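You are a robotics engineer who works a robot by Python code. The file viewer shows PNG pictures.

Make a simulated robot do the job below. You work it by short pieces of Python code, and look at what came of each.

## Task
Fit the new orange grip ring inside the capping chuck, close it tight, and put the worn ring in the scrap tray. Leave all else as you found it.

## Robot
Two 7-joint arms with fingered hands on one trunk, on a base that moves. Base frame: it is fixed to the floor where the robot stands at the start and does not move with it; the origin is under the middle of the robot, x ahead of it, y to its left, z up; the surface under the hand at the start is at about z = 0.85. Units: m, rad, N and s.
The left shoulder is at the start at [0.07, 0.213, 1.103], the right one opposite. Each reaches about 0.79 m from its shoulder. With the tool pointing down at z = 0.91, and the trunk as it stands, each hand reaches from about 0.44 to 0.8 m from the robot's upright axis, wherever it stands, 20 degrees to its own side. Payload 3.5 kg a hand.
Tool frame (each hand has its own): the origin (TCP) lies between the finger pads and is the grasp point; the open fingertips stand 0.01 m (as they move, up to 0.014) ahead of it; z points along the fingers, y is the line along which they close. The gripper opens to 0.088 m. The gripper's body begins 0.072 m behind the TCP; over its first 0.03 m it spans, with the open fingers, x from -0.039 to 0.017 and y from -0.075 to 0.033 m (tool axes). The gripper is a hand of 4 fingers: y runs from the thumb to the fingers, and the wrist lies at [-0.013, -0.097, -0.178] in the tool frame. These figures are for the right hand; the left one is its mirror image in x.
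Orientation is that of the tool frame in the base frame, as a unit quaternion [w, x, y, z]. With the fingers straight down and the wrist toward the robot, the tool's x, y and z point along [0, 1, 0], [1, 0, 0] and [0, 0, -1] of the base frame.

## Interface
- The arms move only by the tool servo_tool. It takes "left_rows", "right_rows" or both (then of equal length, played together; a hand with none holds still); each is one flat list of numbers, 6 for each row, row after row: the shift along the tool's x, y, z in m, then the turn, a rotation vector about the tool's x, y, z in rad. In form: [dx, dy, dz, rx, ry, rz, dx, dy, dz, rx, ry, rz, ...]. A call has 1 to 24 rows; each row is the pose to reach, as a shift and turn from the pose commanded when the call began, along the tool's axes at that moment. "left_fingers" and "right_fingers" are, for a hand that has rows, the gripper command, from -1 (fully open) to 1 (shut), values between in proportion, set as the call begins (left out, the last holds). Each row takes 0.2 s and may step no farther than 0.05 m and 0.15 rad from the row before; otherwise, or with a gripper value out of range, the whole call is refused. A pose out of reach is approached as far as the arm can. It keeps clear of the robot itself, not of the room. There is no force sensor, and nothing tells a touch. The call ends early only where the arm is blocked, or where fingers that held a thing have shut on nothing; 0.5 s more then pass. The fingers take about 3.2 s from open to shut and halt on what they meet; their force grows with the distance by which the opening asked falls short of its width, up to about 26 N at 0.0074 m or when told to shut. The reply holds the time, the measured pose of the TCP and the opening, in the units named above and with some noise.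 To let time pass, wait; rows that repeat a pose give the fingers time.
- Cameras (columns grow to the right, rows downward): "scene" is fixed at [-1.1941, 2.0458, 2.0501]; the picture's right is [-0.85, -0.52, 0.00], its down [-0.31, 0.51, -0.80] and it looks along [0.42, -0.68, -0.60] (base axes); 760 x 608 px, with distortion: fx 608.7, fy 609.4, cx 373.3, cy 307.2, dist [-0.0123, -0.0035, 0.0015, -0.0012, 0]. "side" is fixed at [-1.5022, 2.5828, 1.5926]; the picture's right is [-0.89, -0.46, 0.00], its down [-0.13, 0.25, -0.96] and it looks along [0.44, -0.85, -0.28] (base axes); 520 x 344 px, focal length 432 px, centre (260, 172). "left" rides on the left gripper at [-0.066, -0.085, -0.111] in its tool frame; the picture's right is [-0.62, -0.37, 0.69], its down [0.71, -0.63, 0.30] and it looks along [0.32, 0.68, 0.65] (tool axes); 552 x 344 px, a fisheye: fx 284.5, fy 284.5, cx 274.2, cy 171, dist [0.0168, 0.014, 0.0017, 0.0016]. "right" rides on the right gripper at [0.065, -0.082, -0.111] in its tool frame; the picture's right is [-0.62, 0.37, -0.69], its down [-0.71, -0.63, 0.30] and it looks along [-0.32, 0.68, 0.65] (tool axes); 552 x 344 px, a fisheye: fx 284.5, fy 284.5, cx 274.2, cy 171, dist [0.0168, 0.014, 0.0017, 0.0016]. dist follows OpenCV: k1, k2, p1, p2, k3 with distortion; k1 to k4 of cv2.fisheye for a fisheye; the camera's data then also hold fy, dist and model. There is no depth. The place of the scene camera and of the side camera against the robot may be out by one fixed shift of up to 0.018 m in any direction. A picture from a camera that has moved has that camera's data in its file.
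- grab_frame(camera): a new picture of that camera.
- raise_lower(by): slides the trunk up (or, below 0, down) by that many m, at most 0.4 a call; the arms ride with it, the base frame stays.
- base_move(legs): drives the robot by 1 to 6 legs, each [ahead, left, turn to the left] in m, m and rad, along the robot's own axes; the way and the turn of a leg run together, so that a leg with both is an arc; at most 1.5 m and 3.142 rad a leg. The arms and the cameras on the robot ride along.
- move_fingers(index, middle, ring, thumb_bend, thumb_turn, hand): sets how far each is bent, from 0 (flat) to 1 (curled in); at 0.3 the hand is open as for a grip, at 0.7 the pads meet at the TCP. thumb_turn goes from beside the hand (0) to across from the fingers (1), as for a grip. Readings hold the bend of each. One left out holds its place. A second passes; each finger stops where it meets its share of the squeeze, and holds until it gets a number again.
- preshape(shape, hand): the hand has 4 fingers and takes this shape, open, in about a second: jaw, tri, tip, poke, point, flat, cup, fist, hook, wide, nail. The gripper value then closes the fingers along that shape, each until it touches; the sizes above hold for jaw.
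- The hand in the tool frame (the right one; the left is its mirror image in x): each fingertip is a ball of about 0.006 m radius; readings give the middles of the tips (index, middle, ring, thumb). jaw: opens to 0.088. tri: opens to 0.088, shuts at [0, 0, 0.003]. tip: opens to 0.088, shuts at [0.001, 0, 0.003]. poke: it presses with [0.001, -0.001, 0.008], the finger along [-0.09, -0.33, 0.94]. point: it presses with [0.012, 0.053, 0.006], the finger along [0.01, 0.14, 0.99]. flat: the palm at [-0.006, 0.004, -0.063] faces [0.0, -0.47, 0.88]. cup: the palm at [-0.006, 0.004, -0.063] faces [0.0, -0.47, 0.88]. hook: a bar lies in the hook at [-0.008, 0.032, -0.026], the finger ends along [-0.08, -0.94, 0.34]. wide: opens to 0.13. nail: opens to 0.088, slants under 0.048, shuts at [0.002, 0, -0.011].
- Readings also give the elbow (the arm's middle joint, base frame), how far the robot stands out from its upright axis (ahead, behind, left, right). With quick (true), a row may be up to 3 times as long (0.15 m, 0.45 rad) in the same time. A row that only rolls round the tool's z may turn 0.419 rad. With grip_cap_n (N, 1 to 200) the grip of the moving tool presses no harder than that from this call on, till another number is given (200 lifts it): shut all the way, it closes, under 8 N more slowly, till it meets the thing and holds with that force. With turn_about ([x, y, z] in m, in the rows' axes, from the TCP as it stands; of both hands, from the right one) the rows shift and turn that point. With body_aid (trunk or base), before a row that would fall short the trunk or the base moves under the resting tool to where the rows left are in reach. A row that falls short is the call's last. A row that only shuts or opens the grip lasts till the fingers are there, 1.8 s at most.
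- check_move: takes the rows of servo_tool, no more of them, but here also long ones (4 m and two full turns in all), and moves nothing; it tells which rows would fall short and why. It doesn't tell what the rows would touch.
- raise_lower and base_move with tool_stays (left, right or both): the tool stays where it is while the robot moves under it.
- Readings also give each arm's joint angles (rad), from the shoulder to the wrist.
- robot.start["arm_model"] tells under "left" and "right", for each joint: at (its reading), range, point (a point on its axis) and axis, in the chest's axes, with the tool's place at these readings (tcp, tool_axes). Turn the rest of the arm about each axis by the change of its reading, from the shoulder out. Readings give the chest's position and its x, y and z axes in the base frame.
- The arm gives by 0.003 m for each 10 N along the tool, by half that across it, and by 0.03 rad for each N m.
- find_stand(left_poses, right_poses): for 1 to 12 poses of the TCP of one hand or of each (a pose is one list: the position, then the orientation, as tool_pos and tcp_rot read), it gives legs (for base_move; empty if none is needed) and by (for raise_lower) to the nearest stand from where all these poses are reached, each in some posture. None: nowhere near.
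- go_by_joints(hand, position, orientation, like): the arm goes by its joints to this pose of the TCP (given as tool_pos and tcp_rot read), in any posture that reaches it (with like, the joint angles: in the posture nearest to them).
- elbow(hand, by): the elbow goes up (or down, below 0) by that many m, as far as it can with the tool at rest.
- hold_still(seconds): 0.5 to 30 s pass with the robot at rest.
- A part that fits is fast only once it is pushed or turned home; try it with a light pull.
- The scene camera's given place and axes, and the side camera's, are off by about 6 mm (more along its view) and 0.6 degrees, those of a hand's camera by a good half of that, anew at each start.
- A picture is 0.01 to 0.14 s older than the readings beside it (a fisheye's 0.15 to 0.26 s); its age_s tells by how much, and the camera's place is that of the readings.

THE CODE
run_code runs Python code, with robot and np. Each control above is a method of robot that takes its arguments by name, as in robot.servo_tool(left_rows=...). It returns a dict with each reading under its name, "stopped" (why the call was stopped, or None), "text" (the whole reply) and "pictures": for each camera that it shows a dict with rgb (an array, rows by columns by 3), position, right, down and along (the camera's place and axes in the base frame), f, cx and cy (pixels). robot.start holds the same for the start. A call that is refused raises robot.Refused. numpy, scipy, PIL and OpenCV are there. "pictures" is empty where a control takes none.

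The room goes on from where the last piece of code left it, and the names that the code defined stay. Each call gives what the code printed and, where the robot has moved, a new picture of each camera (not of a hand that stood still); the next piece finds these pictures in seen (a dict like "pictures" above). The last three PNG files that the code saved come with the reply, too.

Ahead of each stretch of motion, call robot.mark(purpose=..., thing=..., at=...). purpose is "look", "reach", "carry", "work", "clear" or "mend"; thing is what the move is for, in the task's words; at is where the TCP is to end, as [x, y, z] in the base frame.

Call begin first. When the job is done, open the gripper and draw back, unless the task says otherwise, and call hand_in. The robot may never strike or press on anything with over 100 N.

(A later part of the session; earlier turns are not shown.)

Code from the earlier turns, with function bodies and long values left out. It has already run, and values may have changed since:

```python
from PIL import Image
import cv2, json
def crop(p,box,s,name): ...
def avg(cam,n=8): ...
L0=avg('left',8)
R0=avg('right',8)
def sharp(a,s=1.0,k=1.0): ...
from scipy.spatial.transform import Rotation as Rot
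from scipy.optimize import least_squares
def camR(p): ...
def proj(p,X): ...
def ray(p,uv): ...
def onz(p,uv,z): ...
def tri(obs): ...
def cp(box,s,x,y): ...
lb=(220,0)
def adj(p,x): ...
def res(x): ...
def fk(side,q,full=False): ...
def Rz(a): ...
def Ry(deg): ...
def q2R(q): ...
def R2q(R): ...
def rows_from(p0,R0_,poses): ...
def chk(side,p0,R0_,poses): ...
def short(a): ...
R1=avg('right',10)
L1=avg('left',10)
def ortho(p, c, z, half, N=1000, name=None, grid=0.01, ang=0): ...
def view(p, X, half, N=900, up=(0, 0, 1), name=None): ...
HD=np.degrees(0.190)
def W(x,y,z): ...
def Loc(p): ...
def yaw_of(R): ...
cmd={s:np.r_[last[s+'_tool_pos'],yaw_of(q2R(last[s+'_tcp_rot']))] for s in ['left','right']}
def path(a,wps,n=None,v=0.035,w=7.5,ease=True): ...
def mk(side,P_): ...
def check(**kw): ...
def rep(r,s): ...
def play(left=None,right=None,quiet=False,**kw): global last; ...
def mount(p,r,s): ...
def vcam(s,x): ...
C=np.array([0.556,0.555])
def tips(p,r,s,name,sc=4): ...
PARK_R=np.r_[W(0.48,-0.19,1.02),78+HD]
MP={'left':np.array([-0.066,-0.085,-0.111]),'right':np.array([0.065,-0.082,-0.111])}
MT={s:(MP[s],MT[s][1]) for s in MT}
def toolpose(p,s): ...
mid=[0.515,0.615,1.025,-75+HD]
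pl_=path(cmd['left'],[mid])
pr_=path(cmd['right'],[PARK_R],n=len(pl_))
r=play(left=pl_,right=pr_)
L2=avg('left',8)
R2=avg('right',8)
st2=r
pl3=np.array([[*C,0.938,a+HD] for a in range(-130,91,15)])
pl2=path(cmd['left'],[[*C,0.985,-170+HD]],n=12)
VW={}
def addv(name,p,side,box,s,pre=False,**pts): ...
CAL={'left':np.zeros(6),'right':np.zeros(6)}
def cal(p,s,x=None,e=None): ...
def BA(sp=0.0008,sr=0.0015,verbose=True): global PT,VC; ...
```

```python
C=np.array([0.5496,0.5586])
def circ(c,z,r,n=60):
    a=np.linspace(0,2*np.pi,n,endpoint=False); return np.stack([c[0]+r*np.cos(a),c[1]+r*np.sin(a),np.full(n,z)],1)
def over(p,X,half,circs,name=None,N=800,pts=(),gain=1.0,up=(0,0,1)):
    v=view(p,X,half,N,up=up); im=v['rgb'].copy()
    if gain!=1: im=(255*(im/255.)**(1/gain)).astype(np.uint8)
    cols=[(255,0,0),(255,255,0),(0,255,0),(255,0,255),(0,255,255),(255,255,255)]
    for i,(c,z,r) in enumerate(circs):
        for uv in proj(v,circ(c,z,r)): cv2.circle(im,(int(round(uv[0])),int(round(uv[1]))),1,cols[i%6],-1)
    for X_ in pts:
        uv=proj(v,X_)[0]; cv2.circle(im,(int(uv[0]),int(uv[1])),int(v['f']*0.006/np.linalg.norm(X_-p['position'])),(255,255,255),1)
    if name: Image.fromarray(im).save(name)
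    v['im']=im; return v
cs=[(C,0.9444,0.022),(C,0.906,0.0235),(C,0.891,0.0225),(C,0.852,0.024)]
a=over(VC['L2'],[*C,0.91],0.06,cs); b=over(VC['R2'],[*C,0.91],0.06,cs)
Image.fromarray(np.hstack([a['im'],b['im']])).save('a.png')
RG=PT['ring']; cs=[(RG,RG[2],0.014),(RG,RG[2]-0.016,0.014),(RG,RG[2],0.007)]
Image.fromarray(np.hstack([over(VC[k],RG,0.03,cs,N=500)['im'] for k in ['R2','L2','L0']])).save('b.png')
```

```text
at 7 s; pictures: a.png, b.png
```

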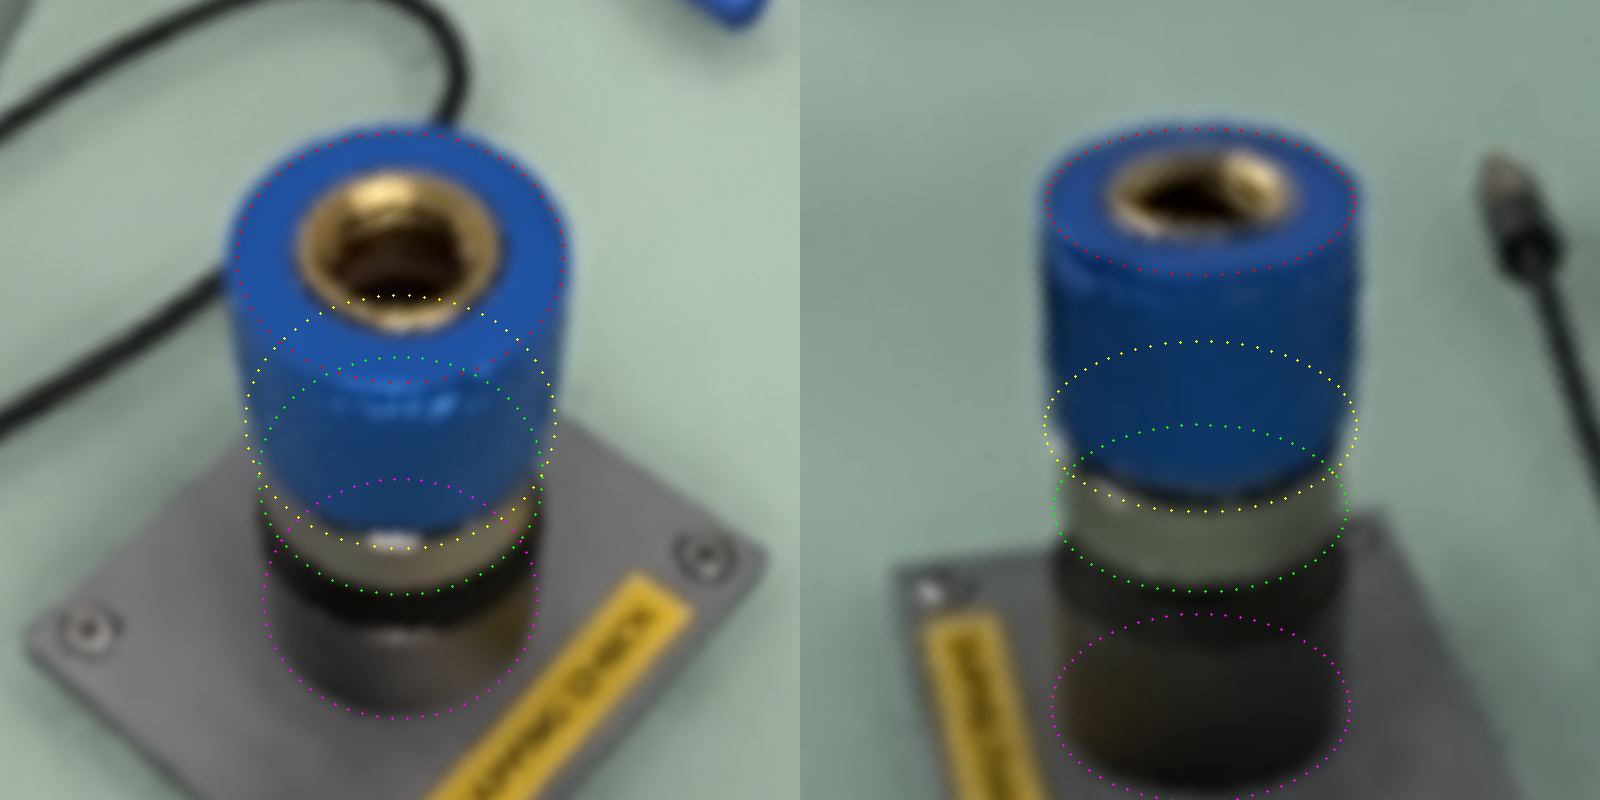

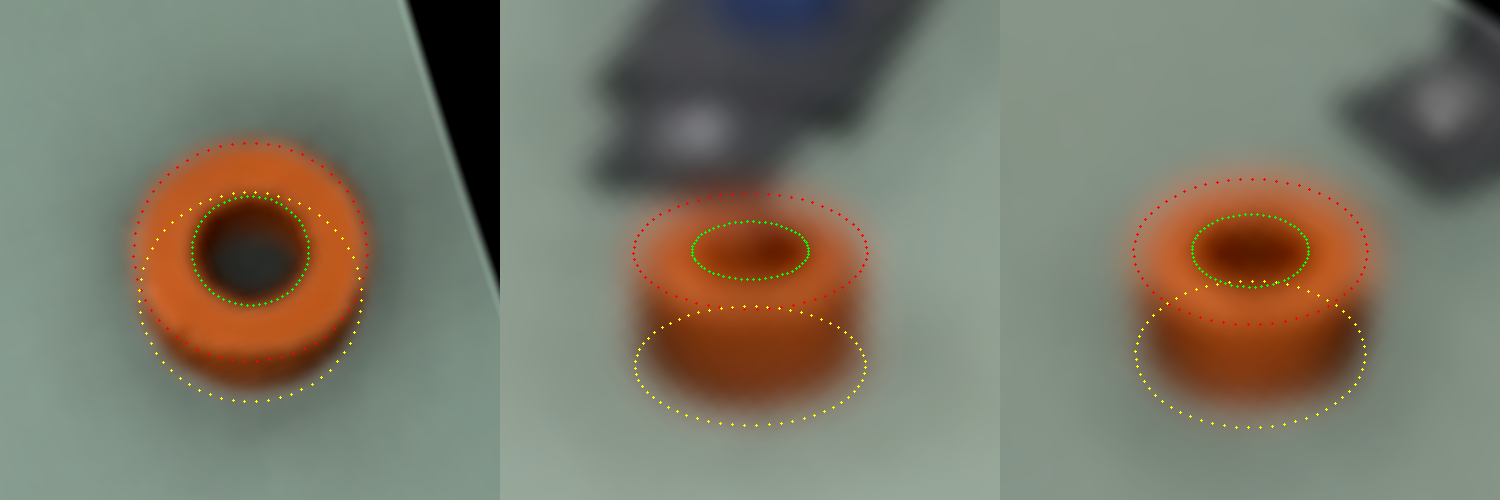

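```python
A0=-140+HD; A1=70+HD
robot.mark(purpose='reach',thing='blue cap of the capping chuck',at=[0.5496,0.5586,0.934])
r=robot.preshape(shape='tri',hand='left'); print(r['left_fingertips'],r['left_bend'],r['left_opening'])
def at(c,z,yaw,off=(0,0)):
    o=Ry(yaw)@np.array([off[0],off[1],0]); return np.array([c[0]-o[0],c[1]-o[1],z,yaw])
OFF=(0.0015,0)
P_=path(cmd['left'],[at(C,0.978,A0+22,OFF),at(C,0.933,A0,OFF)],v=0.02); print(len(P_),check(left=P_))
r=play(left=P_,left_fingers=-0.55); print(r['text'])
L3=avg('left',8); R3=avg('right',8); st3=r
print(toolpose(L3,'left')[0],toolpose(R3,'right')[0])
crop(L3,(270,150,460,320),6,'a.png')
def tipsW(r,s,pose=None):
    p,R=pose if pose else (np.array(r[s+'_tool_pos']),q2R(r[s+'_tcp_rot']))
    return p+np.array(r[s+'_fingertips'])@R.T
cs=[(C,0.9444,0.022),(C,0.909,0.023)]
over(cal(R3,'right'),[*C,0.93],0.08,cs,'b.png',pts=tipsW(r,'left'));
```

```text
[[-0.0068, 0.0487, 0.0024], [0.0059, 0.05, 0.0029], [0.021, -0.0055, -0.042], [-0.0001, -0.0494, 0.0016]] [0.31, 0.3, 0.92, 0.3, 0.97] 0.0863
10 ['every row is in reach']
left t 10.7 pos [0.5483 0.5581 0.9363] err mm [-0.1 -1.4  3.3] rot err(world) deg [-0.25  0.33  0.32] yaw -129.1 open 0.0672 stopped None
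t: 10.7
left_tool_pos: [0.5483, 0.5581, 0.9363]
left_tcp_rot: [0.003, 0.943, -0.332, -0.002]
left_opening: 0.0672
left_shape: tri
left_bend: [0.4, 0.39, 0.95, 0.4, 0.99]
left_fingertips: [[-0.0065, 0.0387, 0.0038], [0.0074, 0.0401, 0.0028], [0.0208, -0.0066, -0.0456], [-0.0002, -0.0419, 0.0018]]
left_joint angles: [2.126, 0.031, 0.08, 1.199, -1.189, -1.208, -1.323]
left_elbow: [0.3902, 0.6647, 1.2324]
right_tool_pos: [0.6079, 0.2887, 1.0225]
right_tcp_rot: [0.0, 0.009, 1.0, -0.001]
right_opening: 0.0877
right_shape: jaw
right_bend: [0.3, 0.3, 0.3, 0.3, 0.97]
right_fingertips: [[0.0044, 0.0487, 0.0017], [-0.0089, 0.0498, 0.0028], [-0.0224, 0.0497, -0.0003], [0.0003, -0.0498, 0.0017]]
right_joint angles: [2.62, 0.695, 0.466, 1.772, 0.283, -0.841, -1.536]
right_elbow: [0.3801, 0.0412, 1.2951]
left joints allow a turn about the tool's z of: [0.349, -1.92]
trunk travel left (down, up): [-0.666, 0.174]
robot x, y, heading: [0.101, 0.3887, 0.193]
stands out: [0.615, 0.265, 0.269, 0.47]
chest position: [0.1043, 0.3856, 1.1023]
chest axes: [[0.9819, 0.1892, -0.0035], [-0.1892, 0.9819, 0.0007], [0.0036, 0.0, 1.0]]
[0.5468 0.5581 0.9355] [0.6085 0.2894 1.0224]
at 11 s; pictures: scene, left, side, a.png, b.png
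```

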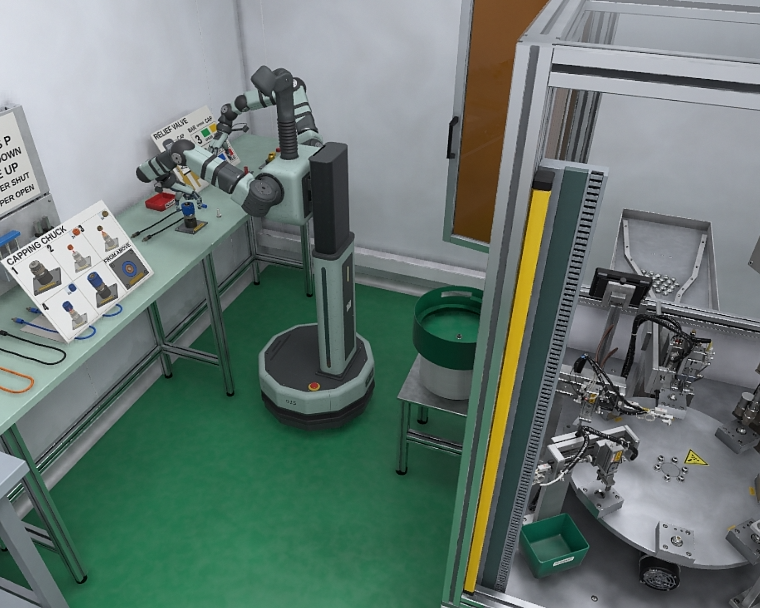

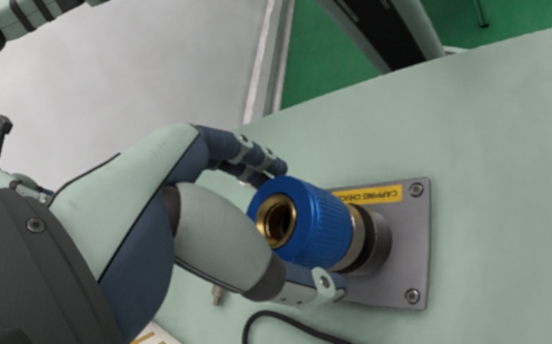

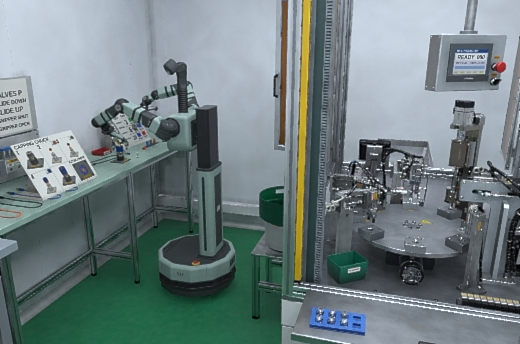

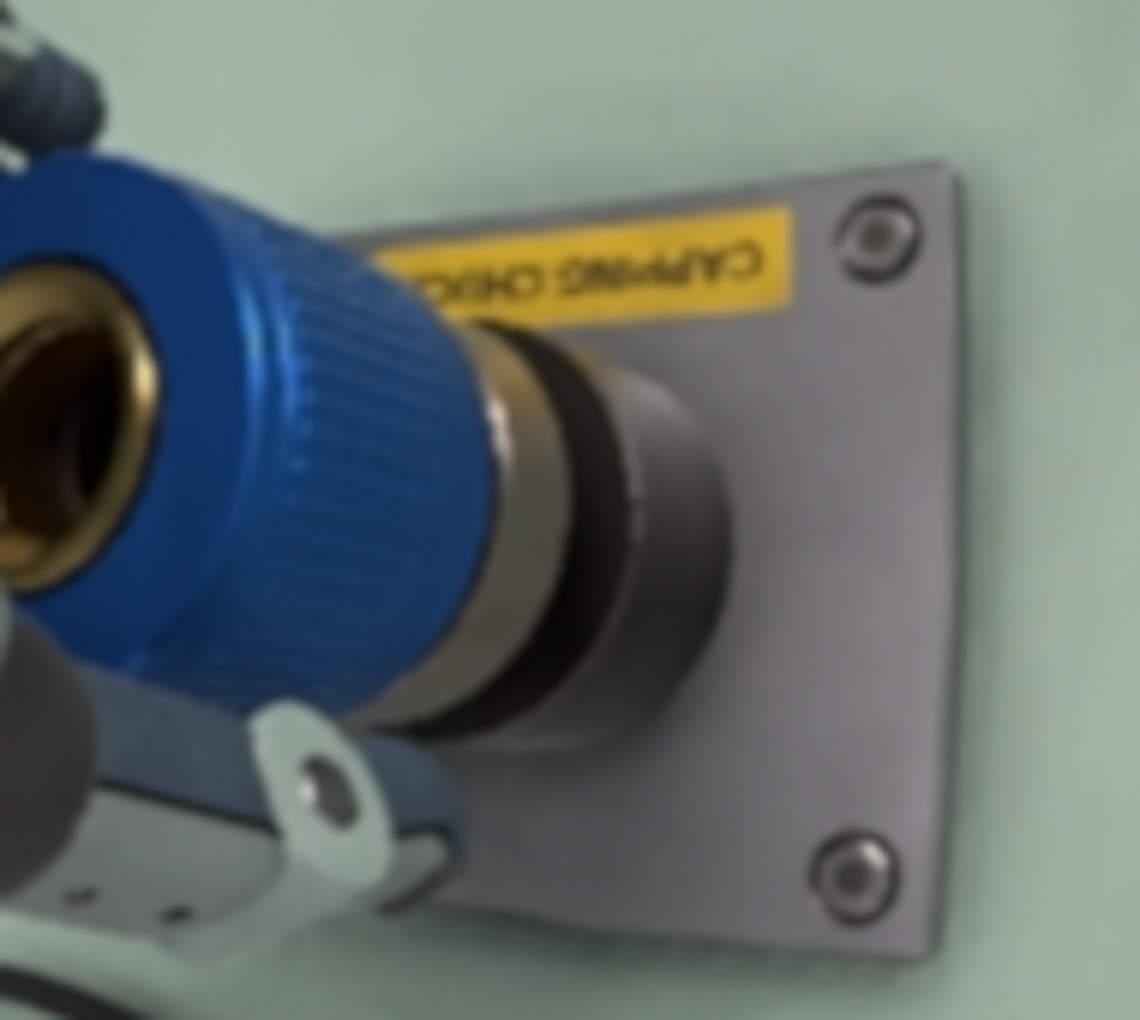

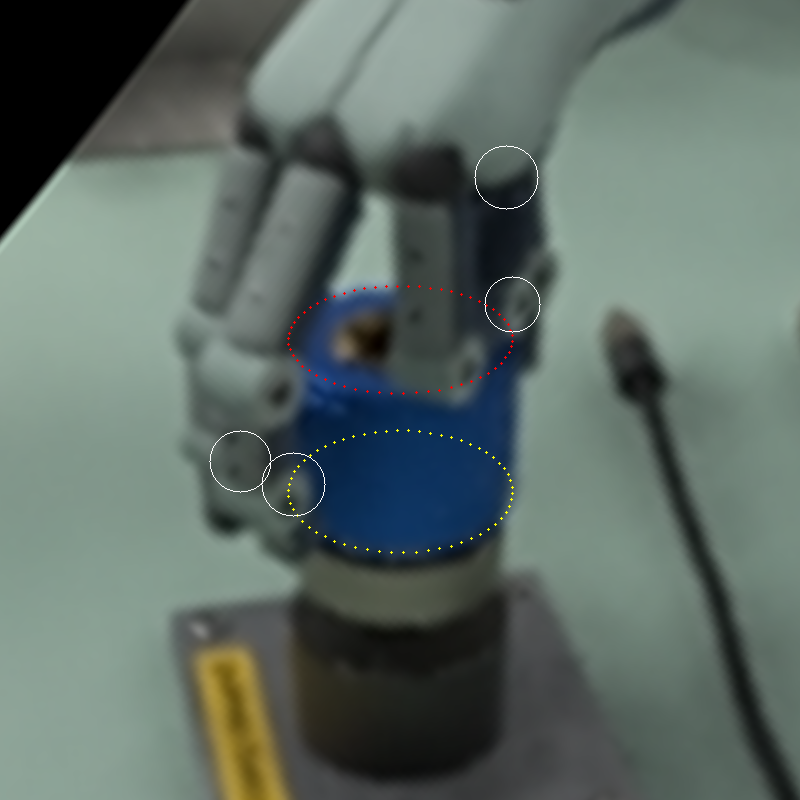

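```python
addv('L3',L3,'left',(270,150),6,sNL=(877,238),sFL=(853,878),lab4=(790,205),lab3=(793,307))
BA(sp=0.001,sr=0.002)
def tips2(p,r,s,sc=4):
    T=tipsW(r,s,toolpose(p,s)); q=cal(p,s)
    im=cv2.resize(p['rgb'],None,fx=sc,fy=sc,interpolation=cv2.INTER_CUBIC); im=(255*(im/255.)**0.7).astype(np.uint8)
    for X,uv in zip(T,proj(q,T)):
        cv2.circle(im,tuple(int(x) for x in (uv+0.5)*sc),int(sc*284.5*0.006/np.linalg.norm(X-q['position'])),(255,0,0),1)
    return im[110*sc:,180*sc:380*sc]
Image.fromarray(np.hstack([tips2(L2,st2,'left'),tips2(R2,st2,'right')])).save('a.png')
C=PT['top'][:2].copy(); cs=[(C,PT['top'][2],0.022),(C,PT['top'][2]-0.0355,0.023),(C,PT['top'][2],0.0135)]
a=over(VC['L3'],[*C,0.92],0.06,cs,gain=1.4,pts=tipsW(st3,'left'))
a['im']; Image.fromarray(a['im']).save('b.png')
S3=avg('scene',8); D3=avg('side',8)
Image.fromarray(np.hstack([cv2.resize(S3['rgb'][180:240,160:220],None,fx=13,fy=13,interpolation=cv2.INTER_CUBIC),cv2.resize(D3['rgb'][130:169,100:139],None,fx=20,fy=20,interpolation=cv2.INTER_CUBIC)])).save('c.png')
```

```text
cost 62.581404144284775 48
cal {'left': array([ 0.0046,  0.0021, -0.0023,  0.0046,  0.0031,  0.0036]), 'right': array([ 0.0014, -0.0005,  0.0037,  0.0028, -0.0049, -0.0036])} 
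sd [0.0031 0.0029 0.0029 0.0012 0.0014 0.0019 0.0026 0.0029 0.0026 0.0013 0.0012 0.0019] pre [0.0005 0.0009 0.0009]
lab1 [0.5149 0.5219 0.8525] [0.0008 0.0009 0.0022]
lab2 [0.5267 0.5244 0.8525] [0.0008 0.0009 0.0022]
lab3 [0.5157 0.5841 0.8525] [0.0009 0.001  0.0022]
lab4 [0.5039 0.5817 0.8525] [0.0009 0.001  0.0022]
ring [0.6405 0.2318 0.8603] [0.0015 0.0011 0.003 ]
sFL [0.5777 0.6063 0.852 ] [0.0009 0.001  0.0023]
sFR [0.5926 0.5254 0.8519] [0.0009 0.001  0.0023]
sNL [0.5068 0.593  0.8519] [0.0009 0.001  0.0023]
sNR [0.5219 0.5123 0.852 ] [0.0008 0.0009 0.0023]
top [0.5499 0.5595 0.9444] [0.0009 0.0009 0.0021]
{'L2': [1.0, 0.2, -0.3, -0.0, -0.0, 0.3], 'R2': [0.0, -0.1, -1.3, 0.4, -0.2, -0.2], 'R1': [-0.2, 0.4, 0.3, -0.8, 0.6, 0.8], 'L0': [-0.2, 0.3, 0.8, 0.1, 0.2, -0.4], 'R0': [0.1, -0.0, 0.0, 0.0, 0.1, 0.0], 'L3': [-0.4, -0.3, 0.1, 0.2, -0.7, -0.4]}
at 11 s; pictures: a.png, b.png, c.png
```

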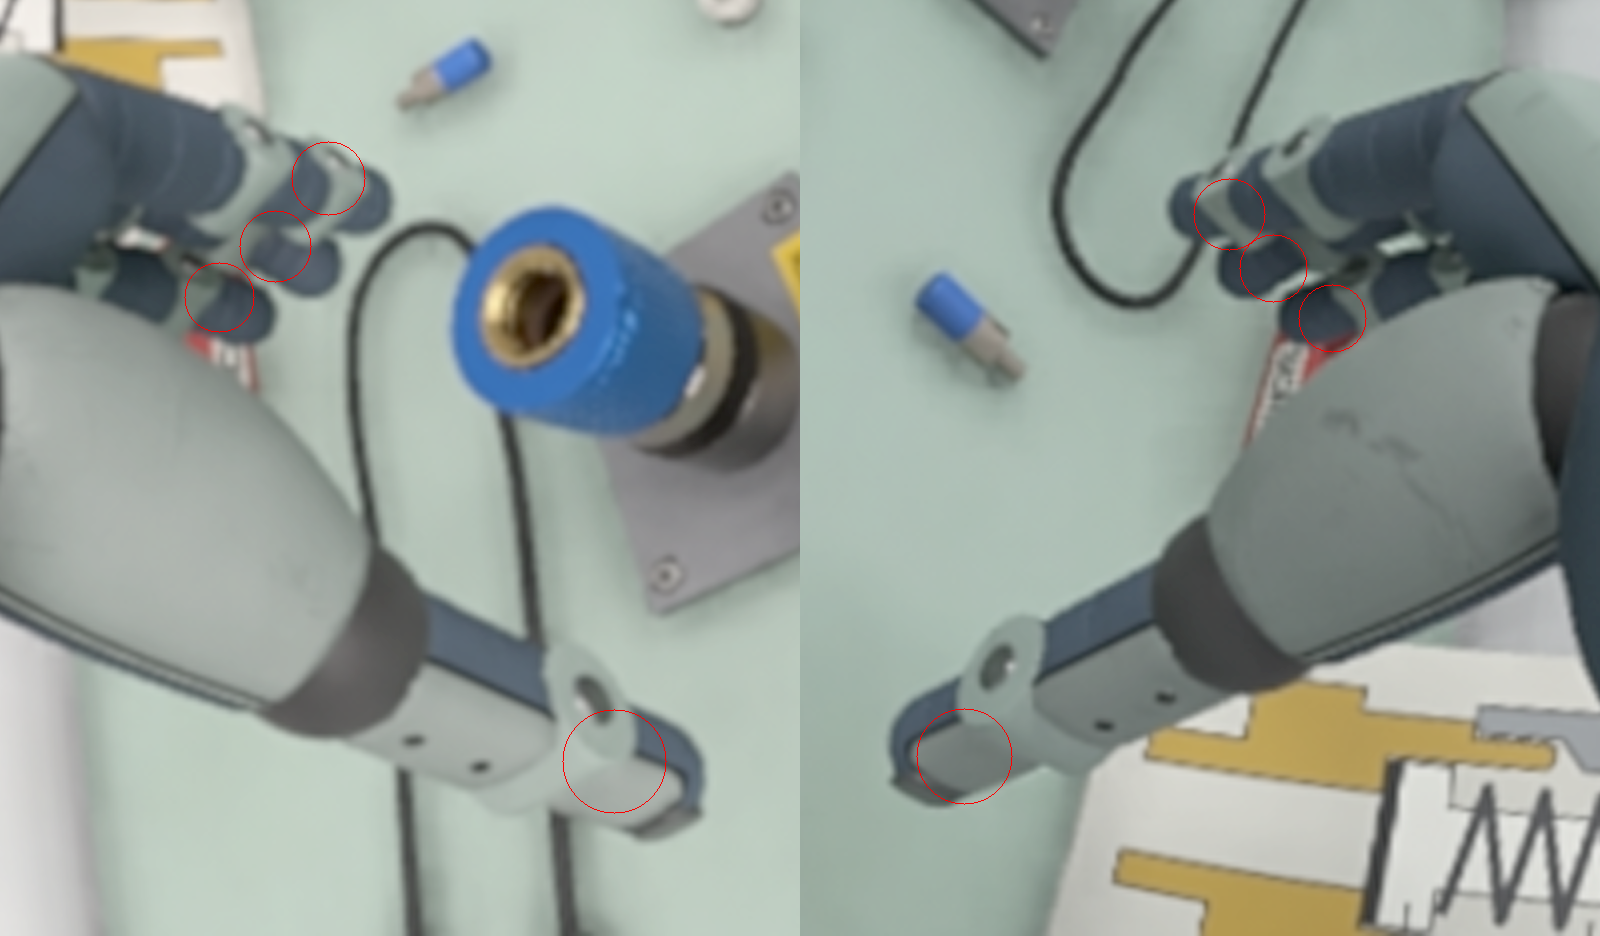

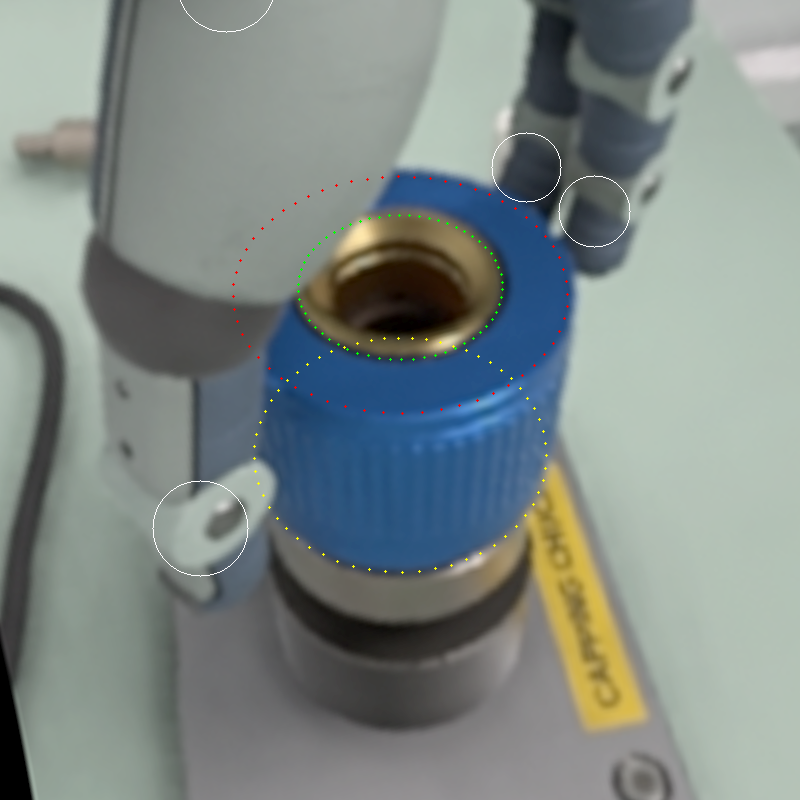

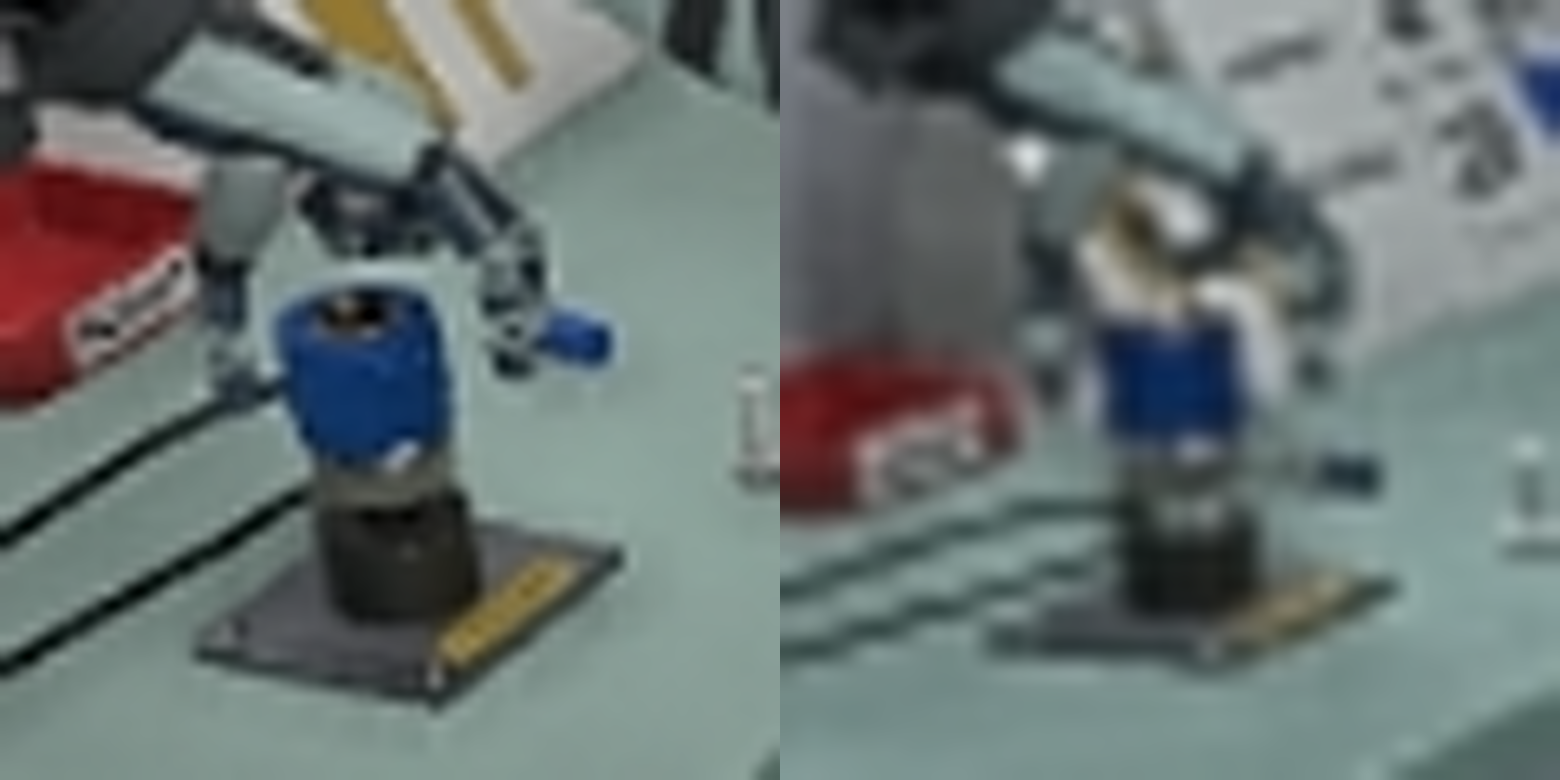

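```python
def tcam(s,x):
    p=dict(L1 if s=='left' else R1); p['position']=MP[s]+x[3:]
    p['right'],p['down'],p['along']=MT[s][1]@Rot.from_rotvec(x[:3]).as_matrix().T; return p
hb=(180,110)
HL=np.array([cp(hb,4,*u) for u in [(360,203),(308,265),(243,312),(592,698),(414,741),(480,767)]])
HR=np.array([cp(hb,4,u[0]-800,u[1]) for u in [(1200,208),(1250,266),(1310,315),(997,666),(1165,697),(1104,725)]])
TL=np.array(st2['left_fingertips']); TR=np.array(st2['right_fingertips']); mir=np.array([-1,1,1])
H0=np.array([[0.006,-0.049,-0.005],[0.002,-0.055,-0.03],[0.002,-0.055,-0.022]])
def BA(sp=0.001,sr=0.002,verbose=True):
    global PT,VC
    names=sorted({k for v in VW.values() for k in v['obs']})
    X0=np.array([tri([(v['p'],v['obs'][k]) for v in VW.values() if k in v['obs']])[0] for k in names])
    vs=list(VW); n=len(names)
    def cams(x):
        out={}
        for i,vn in enumerate(vs):
            v=VW[vn]; e=x[15+3*n+6*i:21+3*n+6*i].copy()
            if v['pre']: e+=np.array([0,0,x[14],x[12]-x[14]*v['p']['position'][1],x[13]+x[14]*v['p']['position'][0],0])
            out[vn]=cal(v['p'],v['side'],x[:6] if v['side']=='left' else x[6:12],e)
        return out
    def res(xx):
        x=xx[:-12]; h=xx[-12:].reshape(4,3)
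        X=dict(zip(names,x[15:15+3*n].reshape(n,3))); out=[]
        for vn,q in cams(x).items():
            o=VW[vn]['obs']; out.append(((proj(q,[X[k] for k in o])-np.array(list(o.values())))/0.3).ravel())
        out+=[x[:3]/0.006,x[3:6]/0.0035,x[6:9]/0.006,x[9:12]/0.0035,x[12:15]/0.002]
        E=x[15+3*n:].reshape(-1,6); out+=[E[:,:3].ravel()/sr,E[:,3:].ravel()/sp]
        for g in ('lab','s'):
            z=np.array([X[k][2] for k in names if k.startswith(g)]); out.append((z-z.mean())/0.0001)
        out+=[h[0]/[0.0007,0.002,0.004],((h[1:]-H0)/0.005).ravel()]
        out.append(((proj(tcam('left',x[:6]),np.vstack([TL[:3]+h[0]*mir,(h[1:]-TR[3])*mir+TL[3]]))-HL)/0.7).ravel())
        out.append(((proj(tcam('right',x[6:12]),np.vstack([TR[:3]+h[0],h[1:]]))-HR)/0.7).ravel())
        return np.concatenate(out)
    s=least_squares(res,np.r_[np.zeros(15),X0.ravel(),np.zeros(6*len(vs)),0,0,0,H0.ravel()],x_scale=0.001)
    sd=np.sqrt(np.diag(np.linalg.inv(s.jac.T@s.jac)))
    CAL['left']=s.x[:6]; CAL['right']=s.x[6:12]; PT=dict(zip(names,s.x[15:15+3*n].reshape(n,3))); VC=cams(s.x)
    if verbose:
        print('cost',2*s.cost,len(s.fun)-len(s.x)); print('cal',CAL,'\nsd',sd[:12],'pre',s.x[12:15],'tip',s.x[-12:-9],'\n',np.round(s.fun[-24:],1))
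        for i,k in enumerate(names): print(k,PT[k],sd[15+3*i:18+3*i])
        print(dict(zip(vs,np.round(s.x[15+3*n:-12].reshape(-1,6)*1e3,1).tolist())))
BA()
def intool(q,s,X):
    t=tcam(s,CAL[s]); return t['position']+camR(t).T@camR(q)@(np.array(X)-q['position'])
print('cap top in tool',intool(VC['L3'],'left',PT['top']),intool(VC['L3'],'left',PT['top']-[0,0,0.015]))
```

```text
cost 82.51108229711173 72
cal {'left': array([ 0.0093,  0.0019, -0.0007,  0.0047,  0.005 ,  0.0029]), 'right': array([-0.0001,  0.0012,  0.0062,  0.0013, -0.0067, -0.0029])} 
sd [0.0036 0.0034 0.0028 0.001  0.001  0.002  0.0027 0.003  0.0025 0.001  0.001  0.002 ] pre [0.0005 0.0007 0.0007] tip [ 0.0004 -0.0012  0.0049] 
 [-0.6 -1.8 -1.1 -0.1  2.   1.2 -0.  -0.1 -0.1  0.1 -0.1  0.2  1.7  1.4 -0.2 -0.3 -0.8 -0.3 -0.1  0.2 -0.1 -0.  -0.2 -0.2]
lab1 [0.5148 0.521  0.8524] [0.0008 0.0008 0.0023]
lab2 [0.5266 0.5235 0.8524] [0.0008 0.0008 0.0023]
lab3 [0.5158 0.5831 0.8524] [0.0008 0.0008 0.0023]
lab4 [0.5039 0.5808 0.8524] [0.0008 0.0008 0.0023]
ring [0.6404 0.2307 0.859 ] [0.0014 0.001  0.003 ]
sFL [0.5779 0.6052 0.8519] [0.0009 0.0009 0.0023]
sFR [0.5926 0.5243 0.8518] [0.0009 0.0008 0.0023]
sNL [0.5068 0.5921 0.8518] [0.0008 0.0008 0.0023]
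sNR [0.5218 0.5114 0.8519] [0.0008 0.0008 0.0023]
top [0.5499 0.5583 0.9445] [0.0008 0.0007 0.0022]
{'L2': [0.7, 0.2, -0.4, -0.2, -0.2, 0.2], 'R2': [0.1, 0.6, 0.4, -0.7, 0.1, -0.2], 'R1': [-0.1, -0.1, 0.2, -0.1, 0.6, 1.0], 'L0': [-0.2, 0.4, 0.6, 0.0, 0.1, -0.4], 'R0': [0.2, -0.2, -0.0, 0.1, 0.1, 0.1], 'L3': [-0.3, -0.8, 0.4, 0.9, -0.7, -0.7]}
cap top in tool [ 0.001  -0.002  -0.0096] [ 0.001  -0.002   0.0054]
at 11 s; pictures: none, as the robot has not moved
```

```python
C=PT['top'][:2].copy(); Cc=np.array([0.5503,0.5590]); OFF=(0.0005,-0.0007)
robot.mark(purpose='work',thing='blue cap of the capping chuck',at=[0.550,0.559,0.935])
ZG=0.9325
r=play(left=np.array([at(Cc,ZG,A0,OFF)]*5),left_fingers=1.0); print(r['left_fingertips'],r['left_bend'])
L4=avg('left',6); R4=avg('right',6); st4=r
def look(Lp,Rp,name,z=0.9445):
    cs=[(C,z,0.022),(C,z-0.0355,0.023),(C,0.852,0.024)]
    a=over(cal(Lp,'left'),[*C,0.92],0.06,cs,gain=1.4); b=over(cal(Rp,'right'),[*C,0.915],0.06,cs,gain=1.4)
    Image.fromarray(np.hstack([a['im'],b['im']])).save(name)
look(L4,R4,'a.png')
def stroke(a,b,z0,z1,n=None):
    n=n or int(np.ceil(abs(b-a)/8.5))
    return np.array([at(Cc,z0+(z1-z0)*u,a+(b-a)*u,OFF) for u in np.arange(1,n+1)/n])
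A1=A0+200
if 0.038<r['left_opening']<0.048:
    P_=stroke(A0,A1,ZG,ZG+0.0015); print(check(left=P_))
    r=play(left=P_); print(r['text'])
    L5=avg('left',6); R5=avg('right',6); st5=r; look(L5,R5,'b.png')
```

```text
left t 12.2 pos [0.5492 0.556  0.9337] err mm [-0.3 -2.8  1.2] rot err(world) deg [-0.25  0.33  0.21] yaw -129.1 open 0.0411 stopped None
[[-0.0073, 0.0229, 0.0041], [0.0069, 0.0229, 0.0036], [0.0208, -0.0066, -0.0456], [0.0003, -0.0326, 0.0022]] [0.54, 0.54, 0.95, 0.48, 1.0]
['every row is in reach']
left t 17.4 pos [0.5485 0.5613 0.9353] err mm [-2.5  1.8  1.3] rot err(world) deg [ 0.32 -0.17 -0.11] yaw 70.9 open 0.0305 stopped None
t: 17.4
left_tool_pos: [0.5485, 0.5613, 0.9353]
left_tcp_rot: [0.001, 0.167, 0.986, 0.003]
left_opening: 0.0305
left_shape: tri
left_bend: [0.54, 0.56, 1.0, 0.57, 1.0]
left_fingertips: [[-0.0065, 0.0242, 0.0034], [0.0082, 0.0209, 0.003], [0.0203, -0.0033, -0.0547], [0.0007, -0.0264, 0.0018]]
left_joint angles: [2.464, -0.265, 0.71, 1.792, 1.08, -0.489, 1.138]
left_elbow: [0.3369, 0.5519, 1.3073]
right_tool_pos: [0.6075, 0.2888, 1.0226]
right_tcp_rot: [0.001, 0.009, 1.0, -0.001]
right_opening: 0.0877
right_shape: jaw
right_bend: [0.3, 0.3, 0.3, 0.3, 0.97]
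right_fingertips: [[0.0044, 0.0487, 0.0017], [-0.0089, 0.0498, 0.0028], [-0.0224, 0.0497, -0.0003], [0.0003, -0.0498, 0.0017]]
right_joint angles: [2.618, 0.693, 0.466, 1.77, 0.283, -0.843, -1.536]
right_elbow: [0.3799, 0.0416, 1.2932]
left joints allow a turn about the tool's z of: [4.712, 0.0]
trunk travel left (down, up): [-0.666, 0.174]
robot x, y, heading: [0.1009, 0.3887, 0.193]
stands out: [0.522, 0.265, 0.278, 0.469]
chest position: [0.1031, 0.3855, 1.1022]
chest axes: [[0.9819, 0.1893, -0.0028], [-0.1893, 0.9819, 0.0004], [0.0028, 0.0002, 1.0]]
at 17 s; pictures: scene, left, side, a.png, b.png
```

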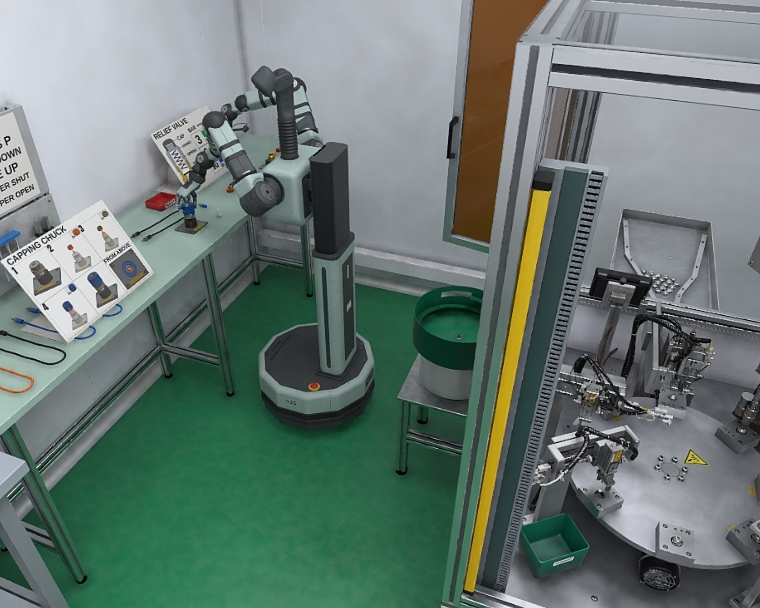

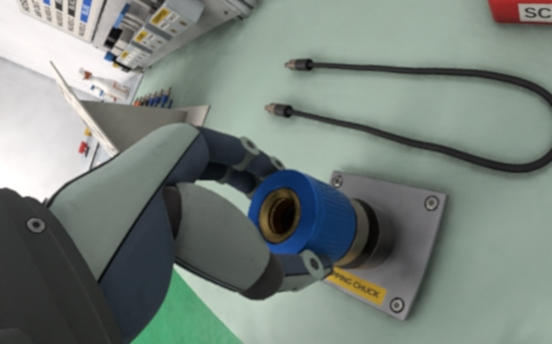

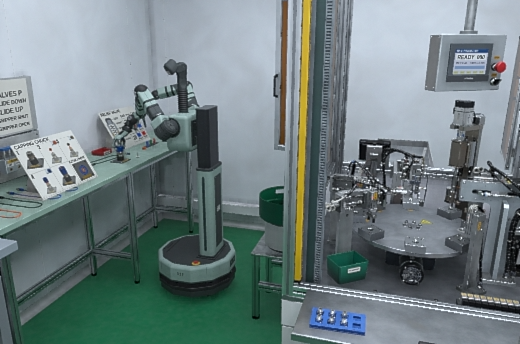

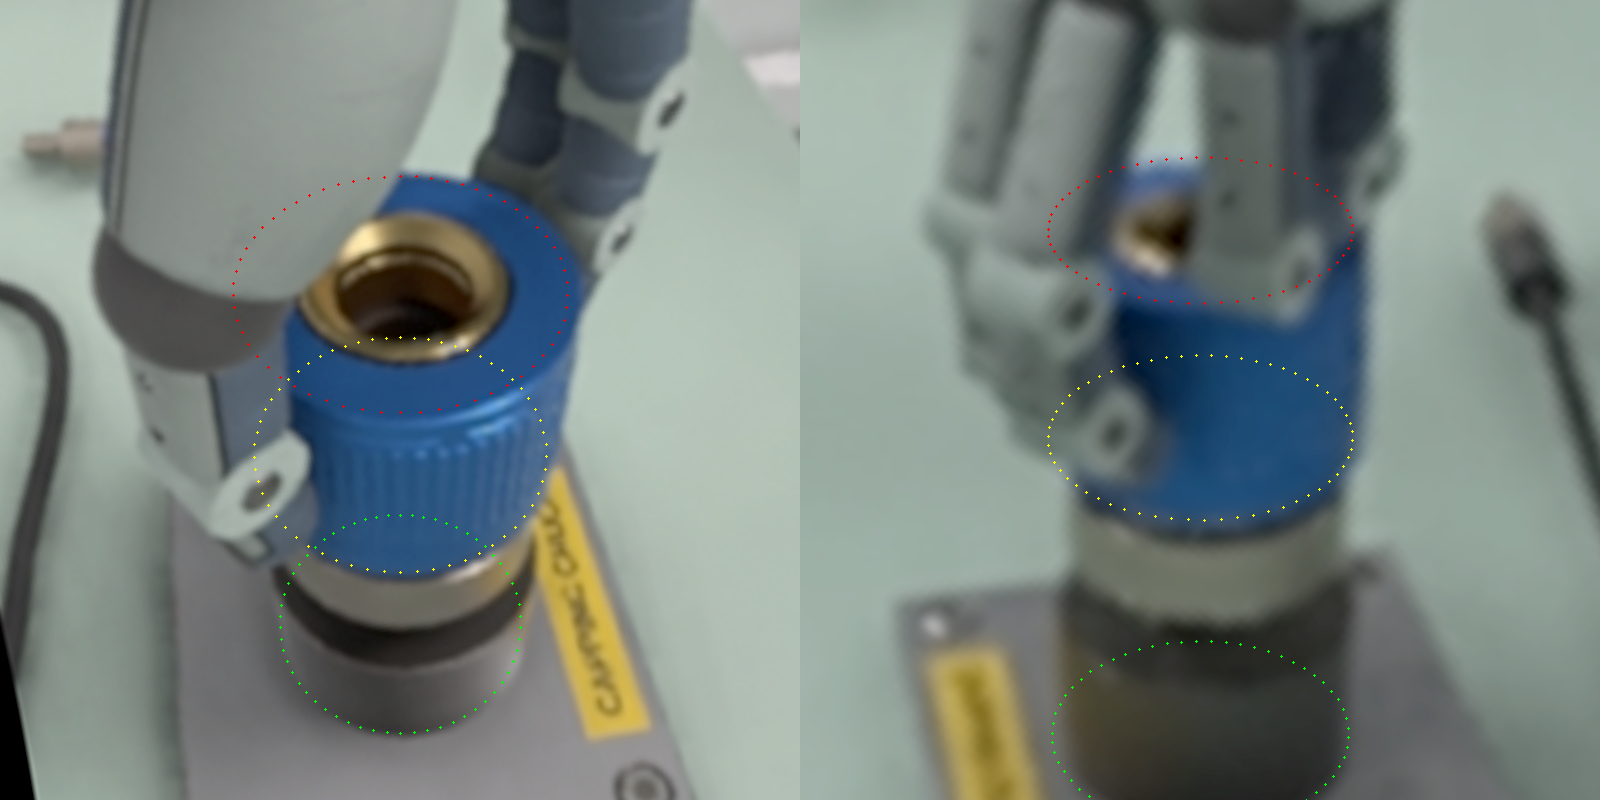

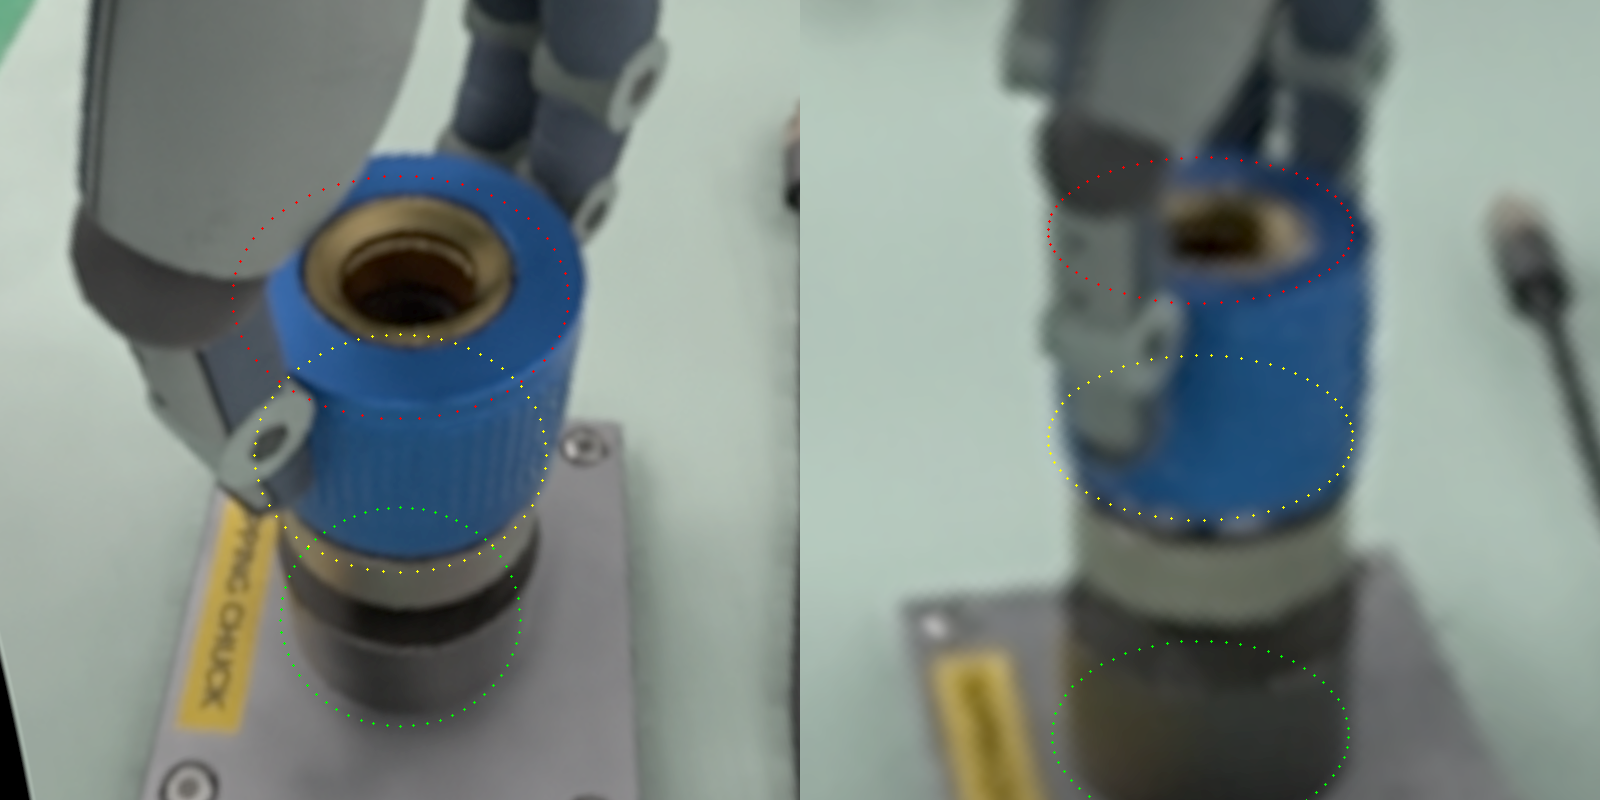

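```python
crop(L5,(310,160,460,325),6,'a.png')
def rview(p):
    q=dict(VC['R2']); q['rgb']=p['rgb']; return view(q,[*C,0.90],0.08,800)
REF=rview(R2)
def g(v): 
    a=cv2.cvtColor(v['rgb'],cv2.COLOR_RGB2GRAY).astype(np.float32); return np.log(a+10)
def reg(p):
    v=rview(p); w=np.eye(2,3,dtype=np.float32); w[1,2]=480
    cc,w=cv2.findTransformECC(g(REF)[480:790,:],g(v),w,cv2.MOTION_TRANSLATION,(3,100,1e-5),None,5)
    w[1,2]-=480
    return cv2.warpAffine(v['rgb'],w,(800,800),flags=cv2.INTER_CUBIC|cv2.WARP_INVERSE_MAP),w[:,2]
def lowedge(im,x0=385,x1=440):
    a=im[:,x0:x1].astype(float).mean(1); b=a[:,2]-a[:,0]
    i=470
    while b[i]<30 and i>100: i-=1
    lv=np.median(b[i-40:i-15])/2+b[i+15:i+25].mean()/2
    i=i-15
    while b[i]>lv: i+=1
    return i-(lv-b[i])/(b[i-1]-b[i])
dv=REF['along'].copy(); dv[2]=0; dv/=np.linalg.norm(dv)
fp=np.array([*C,0.909])-0.023*dv; ppm=(proj(REF,fp)-proj(REF,fp+[0,0,0.001]))[0,1]; E0=lowedge(REF['rgb'])
def rise(p): im,w=reg(p); return round((E0-lowedge(im))/ppm,2)
print(ppm,[rise(p) for p in (R3,R4,R5)],[reg(p)[1] for p in (R3,R4,R5)])
def br(im,gm=0.7): return (255*(im/255.)**gm).astype(np.uint8)
Image.fromarray(br(np.hstack([reg(p)[0][100:750,200:600] for p in (R2,R4,R5)]))).save('b.png')
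Image.fromarray(br(np.hstack([cv2.resize(p['rgb'][150:300,240:380],None,fx=5.5,fy=5.5,interpolation=cv2.INTER_CUBIC) for p in (L4,L5)]))).save('c.png')
```

```text
4.383451747020672 [np.float64(0.04), np.float64(0.03), np.float64(1.11)] [array([-0.4044, -9.9175], dtype=float32), array([ 0.6868, -9.7422], dtype=float32), array([ 2.6887, -8.4915], dtype=float32)]
at 17 s; pictures: a.png, b.png, c.png
```

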